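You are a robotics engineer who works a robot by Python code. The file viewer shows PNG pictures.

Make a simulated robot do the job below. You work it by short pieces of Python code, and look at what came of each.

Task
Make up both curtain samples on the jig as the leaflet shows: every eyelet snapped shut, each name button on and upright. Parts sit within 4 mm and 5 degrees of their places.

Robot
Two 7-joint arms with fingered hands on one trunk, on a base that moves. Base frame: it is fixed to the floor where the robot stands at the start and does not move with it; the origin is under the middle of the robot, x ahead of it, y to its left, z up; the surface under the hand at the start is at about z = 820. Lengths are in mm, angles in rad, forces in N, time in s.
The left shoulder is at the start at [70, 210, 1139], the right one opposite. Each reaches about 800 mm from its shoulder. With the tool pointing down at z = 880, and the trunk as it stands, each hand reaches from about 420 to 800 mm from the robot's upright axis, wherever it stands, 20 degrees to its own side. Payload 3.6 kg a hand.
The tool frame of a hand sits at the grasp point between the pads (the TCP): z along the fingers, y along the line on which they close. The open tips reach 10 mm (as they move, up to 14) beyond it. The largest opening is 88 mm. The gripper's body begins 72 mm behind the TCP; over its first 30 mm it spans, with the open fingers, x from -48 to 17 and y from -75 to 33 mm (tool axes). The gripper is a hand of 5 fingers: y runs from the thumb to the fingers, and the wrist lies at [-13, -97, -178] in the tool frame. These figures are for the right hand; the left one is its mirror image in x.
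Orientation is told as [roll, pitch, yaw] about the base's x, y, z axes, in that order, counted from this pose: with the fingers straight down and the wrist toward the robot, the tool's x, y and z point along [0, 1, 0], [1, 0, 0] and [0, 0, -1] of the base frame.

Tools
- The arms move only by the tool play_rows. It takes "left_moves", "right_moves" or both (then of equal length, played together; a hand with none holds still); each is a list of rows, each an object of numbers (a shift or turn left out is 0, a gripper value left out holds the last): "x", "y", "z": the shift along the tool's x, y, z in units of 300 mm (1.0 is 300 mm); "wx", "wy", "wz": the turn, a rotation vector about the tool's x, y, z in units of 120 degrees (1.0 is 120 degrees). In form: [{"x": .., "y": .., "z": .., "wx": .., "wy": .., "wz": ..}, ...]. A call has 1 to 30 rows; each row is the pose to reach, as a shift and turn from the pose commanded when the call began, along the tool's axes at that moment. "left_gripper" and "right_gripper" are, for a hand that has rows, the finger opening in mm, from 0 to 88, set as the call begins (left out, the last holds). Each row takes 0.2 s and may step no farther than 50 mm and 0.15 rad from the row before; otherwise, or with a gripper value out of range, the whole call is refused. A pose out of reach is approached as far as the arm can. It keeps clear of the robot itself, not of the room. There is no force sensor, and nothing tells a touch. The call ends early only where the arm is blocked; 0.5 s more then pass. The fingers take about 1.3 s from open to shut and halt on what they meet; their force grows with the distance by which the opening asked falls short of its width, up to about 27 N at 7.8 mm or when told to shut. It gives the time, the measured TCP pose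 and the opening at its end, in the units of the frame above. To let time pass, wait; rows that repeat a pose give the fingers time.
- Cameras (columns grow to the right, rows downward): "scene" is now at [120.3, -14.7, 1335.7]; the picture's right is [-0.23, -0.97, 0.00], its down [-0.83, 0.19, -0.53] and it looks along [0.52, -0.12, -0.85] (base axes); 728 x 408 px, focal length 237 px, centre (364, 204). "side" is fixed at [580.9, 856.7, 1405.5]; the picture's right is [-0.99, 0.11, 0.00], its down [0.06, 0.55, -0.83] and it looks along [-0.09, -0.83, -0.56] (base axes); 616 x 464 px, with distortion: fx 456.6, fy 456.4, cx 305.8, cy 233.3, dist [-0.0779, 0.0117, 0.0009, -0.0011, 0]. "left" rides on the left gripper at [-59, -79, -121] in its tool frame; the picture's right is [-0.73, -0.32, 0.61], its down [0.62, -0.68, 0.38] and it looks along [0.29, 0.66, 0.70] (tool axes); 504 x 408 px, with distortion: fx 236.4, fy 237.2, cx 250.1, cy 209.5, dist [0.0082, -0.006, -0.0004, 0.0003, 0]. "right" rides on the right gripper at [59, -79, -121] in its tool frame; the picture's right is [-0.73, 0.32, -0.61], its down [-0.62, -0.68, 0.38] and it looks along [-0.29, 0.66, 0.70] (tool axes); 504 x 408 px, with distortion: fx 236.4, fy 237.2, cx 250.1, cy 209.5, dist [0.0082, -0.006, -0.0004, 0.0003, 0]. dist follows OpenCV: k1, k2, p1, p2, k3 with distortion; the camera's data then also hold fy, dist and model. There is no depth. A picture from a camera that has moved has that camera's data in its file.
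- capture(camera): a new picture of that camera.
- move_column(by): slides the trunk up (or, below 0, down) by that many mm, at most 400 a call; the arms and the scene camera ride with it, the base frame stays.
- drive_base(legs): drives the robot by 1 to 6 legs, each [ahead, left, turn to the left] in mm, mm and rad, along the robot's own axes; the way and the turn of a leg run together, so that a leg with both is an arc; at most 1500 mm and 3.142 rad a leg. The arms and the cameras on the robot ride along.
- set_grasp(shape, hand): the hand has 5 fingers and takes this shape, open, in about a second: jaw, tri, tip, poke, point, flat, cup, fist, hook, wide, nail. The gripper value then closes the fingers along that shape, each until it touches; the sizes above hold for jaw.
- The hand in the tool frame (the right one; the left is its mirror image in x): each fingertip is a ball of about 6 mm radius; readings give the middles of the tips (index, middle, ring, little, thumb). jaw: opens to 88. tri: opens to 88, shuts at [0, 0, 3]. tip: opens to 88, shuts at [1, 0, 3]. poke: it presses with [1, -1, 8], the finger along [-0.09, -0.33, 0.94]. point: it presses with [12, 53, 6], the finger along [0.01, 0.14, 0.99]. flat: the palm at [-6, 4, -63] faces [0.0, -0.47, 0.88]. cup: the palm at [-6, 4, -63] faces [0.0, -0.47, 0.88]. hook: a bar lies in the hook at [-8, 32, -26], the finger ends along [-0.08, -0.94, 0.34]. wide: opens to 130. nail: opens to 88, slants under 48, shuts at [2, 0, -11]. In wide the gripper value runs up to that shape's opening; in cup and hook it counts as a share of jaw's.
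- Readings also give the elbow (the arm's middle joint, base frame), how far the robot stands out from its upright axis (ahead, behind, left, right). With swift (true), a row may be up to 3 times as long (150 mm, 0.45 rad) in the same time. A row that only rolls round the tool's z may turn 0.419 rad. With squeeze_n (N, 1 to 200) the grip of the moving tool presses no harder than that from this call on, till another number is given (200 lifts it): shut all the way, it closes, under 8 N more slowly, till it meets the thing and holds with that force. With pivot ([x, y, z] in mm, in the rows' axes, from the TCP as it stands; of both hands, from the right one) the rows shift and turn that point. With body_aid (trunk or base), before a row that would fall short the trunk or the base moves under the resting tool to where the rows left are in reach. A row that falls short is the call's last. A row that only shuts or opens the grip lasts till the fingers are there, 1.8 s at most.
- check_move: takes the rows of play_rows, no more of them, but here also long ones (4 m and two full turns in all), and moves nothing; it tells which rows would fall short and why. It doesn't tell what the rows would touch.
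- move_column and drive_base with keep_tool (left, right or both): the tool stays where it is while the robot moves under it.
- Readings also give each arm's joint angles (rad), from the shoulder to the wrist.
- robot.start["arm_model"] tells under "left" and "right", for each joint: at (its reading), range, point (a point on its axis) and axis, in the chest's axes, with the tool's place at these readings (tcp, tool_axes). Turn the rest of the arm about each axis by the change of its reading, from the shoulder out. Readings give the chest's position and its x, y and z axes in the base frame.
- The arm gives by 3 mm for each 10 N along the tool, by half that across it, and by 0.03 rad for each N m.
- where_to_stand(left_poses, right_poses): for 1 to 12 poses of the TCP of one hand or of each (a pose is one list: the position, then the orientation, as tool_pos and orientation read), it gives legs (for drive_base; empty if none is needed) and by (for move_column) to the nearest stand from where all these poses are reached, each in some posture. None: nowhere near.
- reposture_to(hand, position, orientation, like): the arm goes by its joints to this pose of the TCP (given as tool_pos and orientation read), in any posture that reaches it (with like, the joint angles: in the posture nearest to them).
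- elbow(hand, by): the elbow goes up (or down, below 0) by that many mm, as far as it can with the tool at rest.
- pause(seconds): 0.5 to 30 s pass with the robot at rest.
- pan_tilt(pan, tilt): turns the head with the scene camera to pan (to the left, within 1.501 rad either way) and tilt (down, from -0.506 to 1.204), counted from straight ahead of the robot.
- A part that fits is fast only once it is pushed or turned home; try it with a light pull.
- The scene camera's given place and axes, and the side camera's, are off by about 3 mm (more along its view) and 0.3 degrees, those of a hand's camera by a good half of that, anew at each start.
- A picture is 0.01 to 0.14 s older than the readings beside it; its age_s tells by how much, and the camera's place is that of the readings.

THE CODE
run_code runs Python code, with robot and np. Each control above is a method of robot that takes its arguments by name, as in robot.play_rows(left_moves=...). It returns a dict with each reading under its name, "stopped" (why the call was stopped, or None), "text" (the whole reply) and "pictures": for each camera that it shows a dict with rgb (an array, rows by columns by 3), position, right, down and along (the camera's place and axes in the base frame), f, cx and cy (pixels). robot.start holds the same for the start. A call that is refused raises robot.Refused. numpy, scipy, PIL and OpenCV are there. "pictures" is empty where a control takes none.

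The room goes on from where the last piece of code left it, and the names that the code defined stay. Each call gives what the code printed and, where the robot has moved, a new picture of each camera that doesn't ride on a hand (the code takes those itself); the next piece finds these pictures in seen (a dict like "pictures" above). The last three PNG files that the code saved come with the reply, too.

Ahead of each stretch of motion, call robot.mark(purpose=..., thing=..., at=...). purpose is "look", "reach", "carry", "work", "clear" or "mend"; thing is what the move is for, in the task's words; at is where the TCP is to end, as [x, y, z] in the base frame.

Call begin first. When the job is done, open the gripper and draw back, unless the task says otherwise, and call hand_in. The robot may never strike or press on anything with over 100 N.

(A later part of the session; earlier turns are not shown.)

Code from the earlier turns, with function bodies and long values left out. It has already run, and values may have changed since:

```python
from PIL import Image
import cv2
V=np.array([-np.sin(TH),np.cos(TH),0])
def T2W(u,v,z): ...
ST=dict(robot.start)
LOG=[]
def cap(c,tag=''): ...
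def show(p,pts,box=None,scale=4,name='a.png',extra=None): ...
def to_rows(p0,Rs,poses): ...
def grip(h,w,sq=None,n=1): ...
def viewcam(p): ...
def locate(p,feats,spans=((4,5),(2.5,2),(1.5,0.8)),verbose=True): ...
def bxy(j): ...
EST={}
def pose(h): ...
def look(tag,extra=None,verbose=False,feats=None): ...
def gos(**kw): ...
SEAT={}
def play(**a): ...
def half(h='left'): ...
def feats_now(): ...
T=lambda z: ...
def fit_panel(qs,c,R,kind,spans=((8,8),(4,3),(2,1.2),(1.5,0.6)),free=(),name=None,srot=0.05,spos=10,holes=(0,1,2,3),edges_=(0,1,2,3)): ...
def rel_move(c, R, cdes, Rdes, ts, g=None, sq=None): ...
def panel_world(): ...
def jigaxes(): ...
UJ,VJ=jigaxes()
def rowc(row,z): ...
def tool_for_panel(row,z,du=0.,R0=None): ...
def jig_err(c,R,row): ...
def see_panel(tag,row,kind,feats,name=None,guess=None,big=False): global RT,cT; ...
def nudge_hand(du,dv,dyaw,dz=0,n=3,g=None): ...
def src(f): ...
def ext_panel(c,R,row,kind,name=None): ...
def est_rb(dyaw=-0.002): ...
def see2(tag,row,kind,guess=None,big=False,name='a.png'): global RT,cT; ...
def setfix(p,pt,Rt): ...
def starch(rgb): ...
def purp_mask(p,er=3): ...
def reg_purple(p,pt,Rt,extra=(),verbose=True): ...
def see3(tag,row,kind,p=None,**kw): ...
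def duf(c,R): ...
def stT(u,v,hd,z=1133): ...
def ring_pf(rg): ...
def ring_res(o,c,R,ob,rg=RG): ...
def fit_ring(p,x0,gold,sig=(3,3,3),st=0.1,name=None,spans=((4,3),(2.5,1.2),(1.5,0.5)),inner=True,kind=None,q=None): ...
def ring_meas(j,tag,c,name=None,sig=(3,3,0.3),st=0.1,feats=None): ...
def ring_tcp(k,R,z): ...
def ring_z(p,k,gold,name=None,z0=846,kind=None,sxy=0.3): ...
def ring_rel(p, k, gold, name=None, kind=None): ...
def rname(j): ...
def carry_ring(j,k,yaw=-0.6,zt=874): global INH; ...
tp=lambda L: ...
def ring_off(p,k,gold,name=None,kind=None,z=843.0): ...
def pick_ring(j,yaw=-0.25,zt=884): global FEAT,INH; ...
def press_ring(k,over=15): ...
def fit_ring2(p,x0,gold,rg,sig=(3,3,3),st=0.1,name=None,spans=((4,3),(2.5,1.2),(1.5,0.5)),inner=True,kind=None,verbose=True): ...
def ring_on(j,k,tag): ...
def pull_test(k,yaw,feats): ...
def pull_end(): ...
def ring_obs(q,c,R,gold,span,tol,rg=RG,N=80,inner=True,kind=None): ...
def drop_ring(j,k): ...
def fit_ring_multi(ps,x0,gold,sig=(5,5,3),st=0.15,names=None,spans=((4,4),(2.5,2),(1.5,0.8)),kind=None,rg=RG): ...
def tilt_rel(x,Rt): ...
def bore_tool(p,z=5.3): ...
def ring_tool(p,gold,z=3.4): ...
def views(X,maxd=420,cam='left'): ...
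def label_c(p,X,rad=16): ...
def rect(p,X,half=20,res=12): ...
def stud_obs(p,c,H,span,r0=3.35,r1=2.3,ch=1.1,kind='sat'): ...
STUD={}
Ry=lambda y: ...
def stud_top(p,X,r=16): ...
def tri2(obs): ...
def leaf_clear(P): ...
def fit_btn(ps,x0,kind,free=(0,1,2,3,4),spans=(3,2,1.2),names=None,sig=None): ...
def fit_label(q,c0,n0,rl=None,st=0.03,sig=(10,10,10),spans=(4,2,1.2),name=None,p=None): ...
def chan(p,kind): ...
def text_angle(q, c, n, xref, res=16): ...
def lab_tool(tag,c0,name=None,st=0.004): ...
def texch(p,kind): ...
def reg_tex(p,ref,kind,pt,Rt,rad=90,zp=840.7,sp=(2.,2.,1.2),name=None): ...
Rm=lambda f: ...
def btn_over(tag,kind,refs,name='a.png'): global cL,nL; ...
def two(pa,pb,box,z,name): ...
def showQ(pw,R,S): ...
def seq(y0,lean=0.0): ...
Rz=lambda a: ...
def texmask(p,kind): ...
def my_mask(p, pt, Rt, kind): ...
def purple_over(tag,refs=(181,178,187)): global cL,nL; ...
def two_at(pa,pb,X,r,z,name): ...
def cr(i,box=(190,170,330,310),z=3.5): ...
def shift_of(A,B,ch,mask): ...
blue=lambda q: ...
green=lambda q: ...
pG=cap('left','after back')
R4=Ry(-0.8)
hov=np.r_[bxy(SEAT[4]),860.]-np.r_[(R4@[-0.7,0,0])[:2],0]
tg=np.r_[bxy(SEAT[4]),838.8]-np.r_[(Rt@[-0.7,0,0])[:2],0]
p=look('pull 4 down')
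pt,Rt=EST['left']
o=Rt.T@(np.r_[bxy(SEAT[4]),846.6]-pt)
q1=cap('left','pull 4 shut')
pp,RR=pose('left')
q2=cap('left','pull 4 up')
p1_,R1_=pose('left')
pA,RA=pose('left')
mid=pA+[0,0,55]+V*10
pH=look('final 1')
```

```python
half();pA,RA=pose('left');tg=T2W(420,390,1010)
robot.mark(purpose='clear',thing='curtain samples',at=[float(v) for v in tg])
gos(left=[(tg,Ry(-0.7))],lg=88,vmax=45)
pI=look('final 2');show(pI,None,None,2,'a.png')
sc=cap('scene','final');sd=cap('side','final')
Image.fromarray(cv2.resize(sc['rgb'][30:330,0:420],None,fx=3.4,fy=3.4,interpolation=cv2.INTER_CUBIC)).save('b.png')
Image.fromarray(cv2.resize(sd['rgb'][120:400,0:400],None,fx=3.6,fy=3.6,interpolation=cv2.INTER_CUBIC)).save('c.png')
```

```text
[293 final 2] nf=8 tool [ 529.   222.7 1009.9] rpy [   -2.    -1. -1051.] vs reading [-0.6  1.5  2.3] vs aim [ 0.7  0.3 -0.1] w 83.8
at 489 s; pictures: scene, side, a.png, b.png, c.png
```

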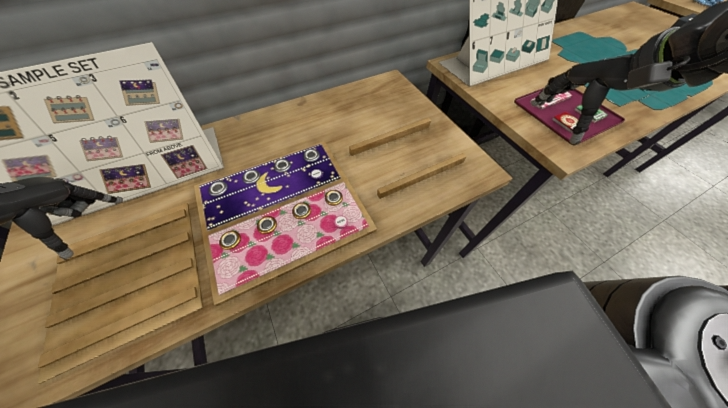

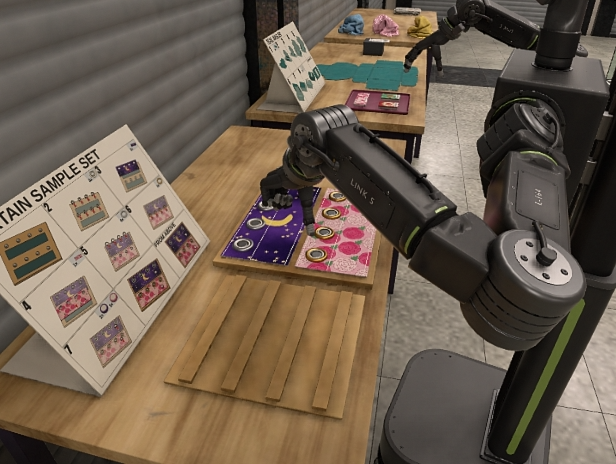

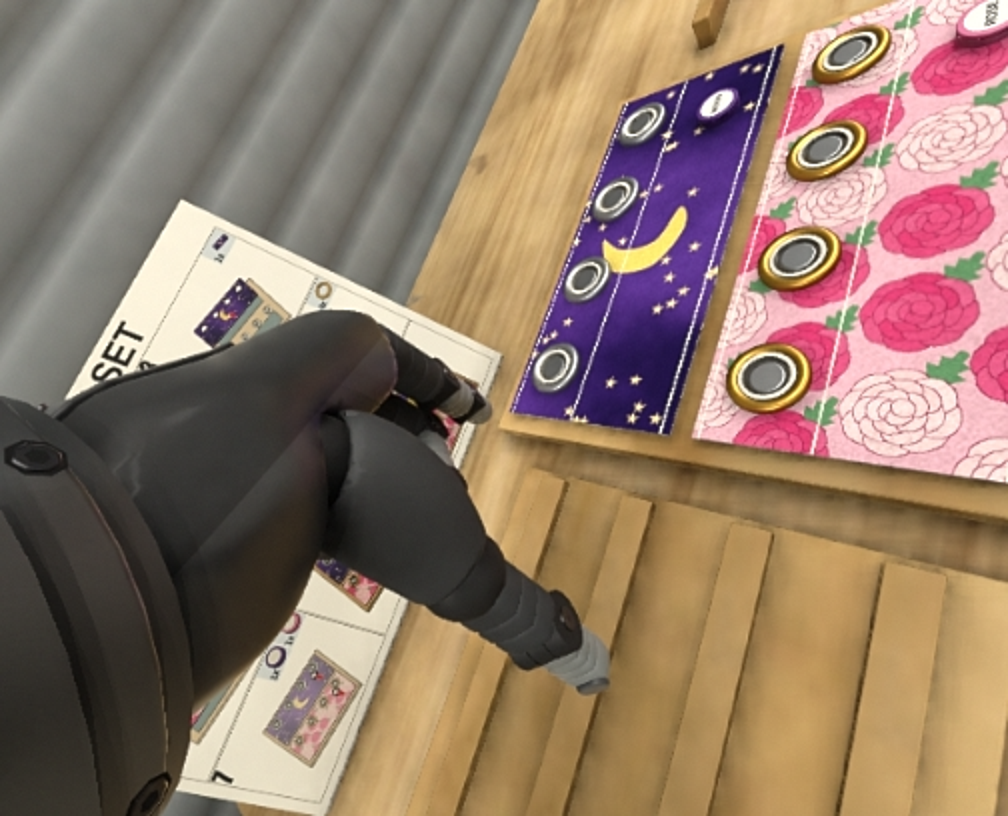

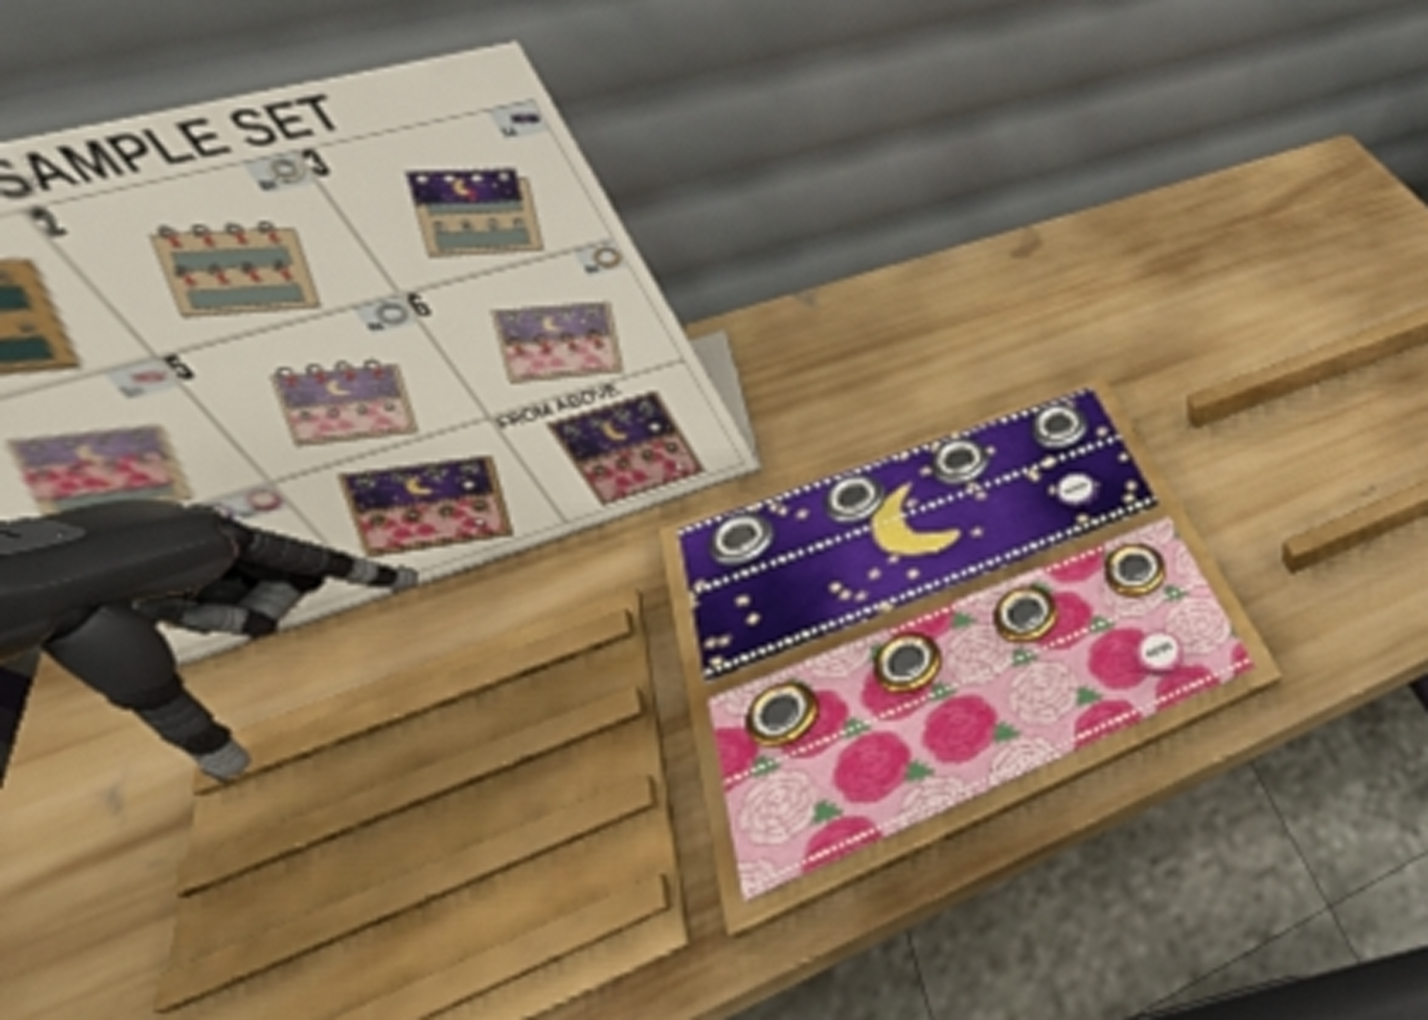

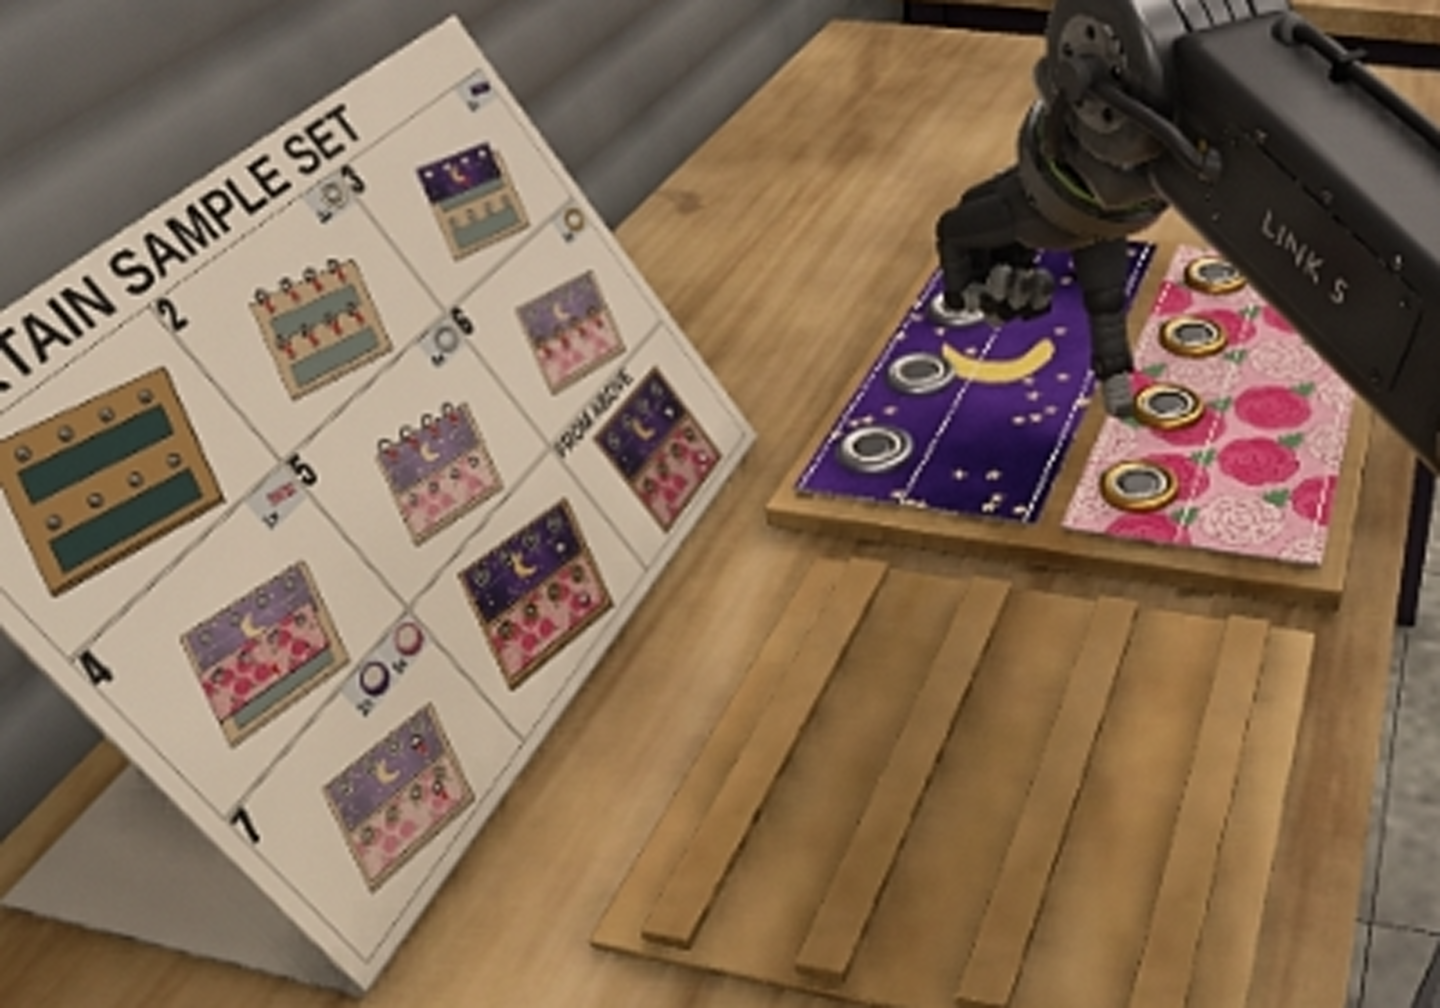

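```python
locate(pG,feats_now(),spans=((3,3),(2,1.2),(1.5,0.6)),verbose=False)
locate(sc,feats_now())
sd['fix']=LOG[1]['fix']
Rj=np.c_[-VJ,UJ,[0,0,1.]]
for row,kind in ((0,'purple'),(1,'pink')):
    try:
        c2,R2,_=fit_panel([viewcam(pI),viewcam(pH),viewcam(sc)],rowc(row,840.7),Rj,kind,spans=((3,4),(2,2),(1.5,1.2)),spos=3,srot=0.02,holes=());jig_err(c2,R2,row)
    except Exception as ex: print('fail',kind,ex)
q=viewcam(pG);ims=[]
for kind in ('purple','pink'):
    c,n,N=fit_label(q,np.r_[STUD[kind][:2],849.7],[0,0,1.],st=0.02,sig=(3,3,0.5));a1,a2,im=text_angle(q,c,n,-VJ);d=c-STUD[kind]
    print(kind,'off stud (u,v)',round(d@UJ,1),round(d@VJ,1),'top z %.1f'%c[2],'tilt %.1f'%np.degrees(np.arccos(n[2])),'text',np.round(np.degrees([a1,a2]),1));ims.append(im)
Image.fromarray(np.hstack(ims).astype(np.uint8)).save('a.png')
print(ST['left_grip_width'],ST['right_grip_width'])
```

```text
scene final feats 8 dx [-0.   0.   1.1  0.4 -0.2  2. ] rms px 0.21
  panel n [('e0', 58), ('e1', 60), ('e2', 59), ('e3', 48), ('e0', 31), ('e1', 60), ('e2', 55), ('e0', 58), ('e1', 60), ('e2', 58), ('e3', 60)] rms 0.20
  panel: du -0.41 dv 0.53 z 840.8 yaw -0.11 pitch 0.16 droop 0.1 | holes-barrels (u,v): [[-0.6, 0.8], [-0.3, 0.7], [0.0, 0.5], [-0.5, 0.6]]
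  panel n [('e0', 50), ('e1', 17), ('e3', 58), ('e0', 51), ('e1', 11), ('e2', 45), ('e3', 41), ('e0', 60), ('e1', 57), ('e2', 41), ('e3', 60)] rms 0.20
  panel: du 0.47 dv 0.22 z 841.0 yaw -0.10 pitch 0.13 droop 0.5 | holes-barrels (u,v): [[0.6, 0.8], [0.2, -0.3], [0.8, 0.1], [-0.4, 0.3]]
purple off stud (u,v) 0.9 0.4 top z 850.2 tilt 0.8 text [-0.3 -0.3]
pink off stud (u,v) 0.9 -0.2 top z 850.2 tilt 0.3 text [0.7 1.8]
83.8 87.6
at 489 s; pictures: a.png
```

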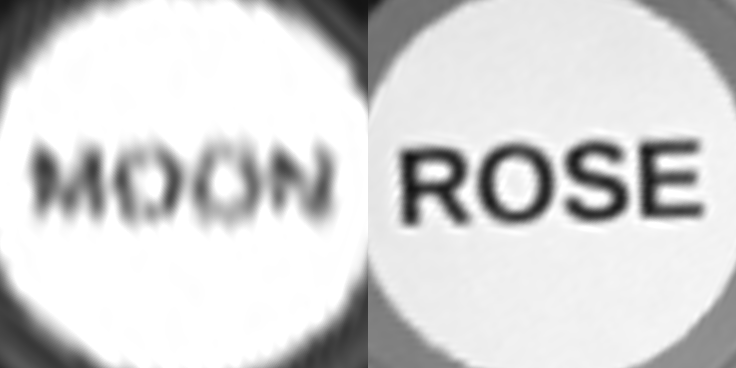

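Request:
hand_in()

```text
Handed in.
```

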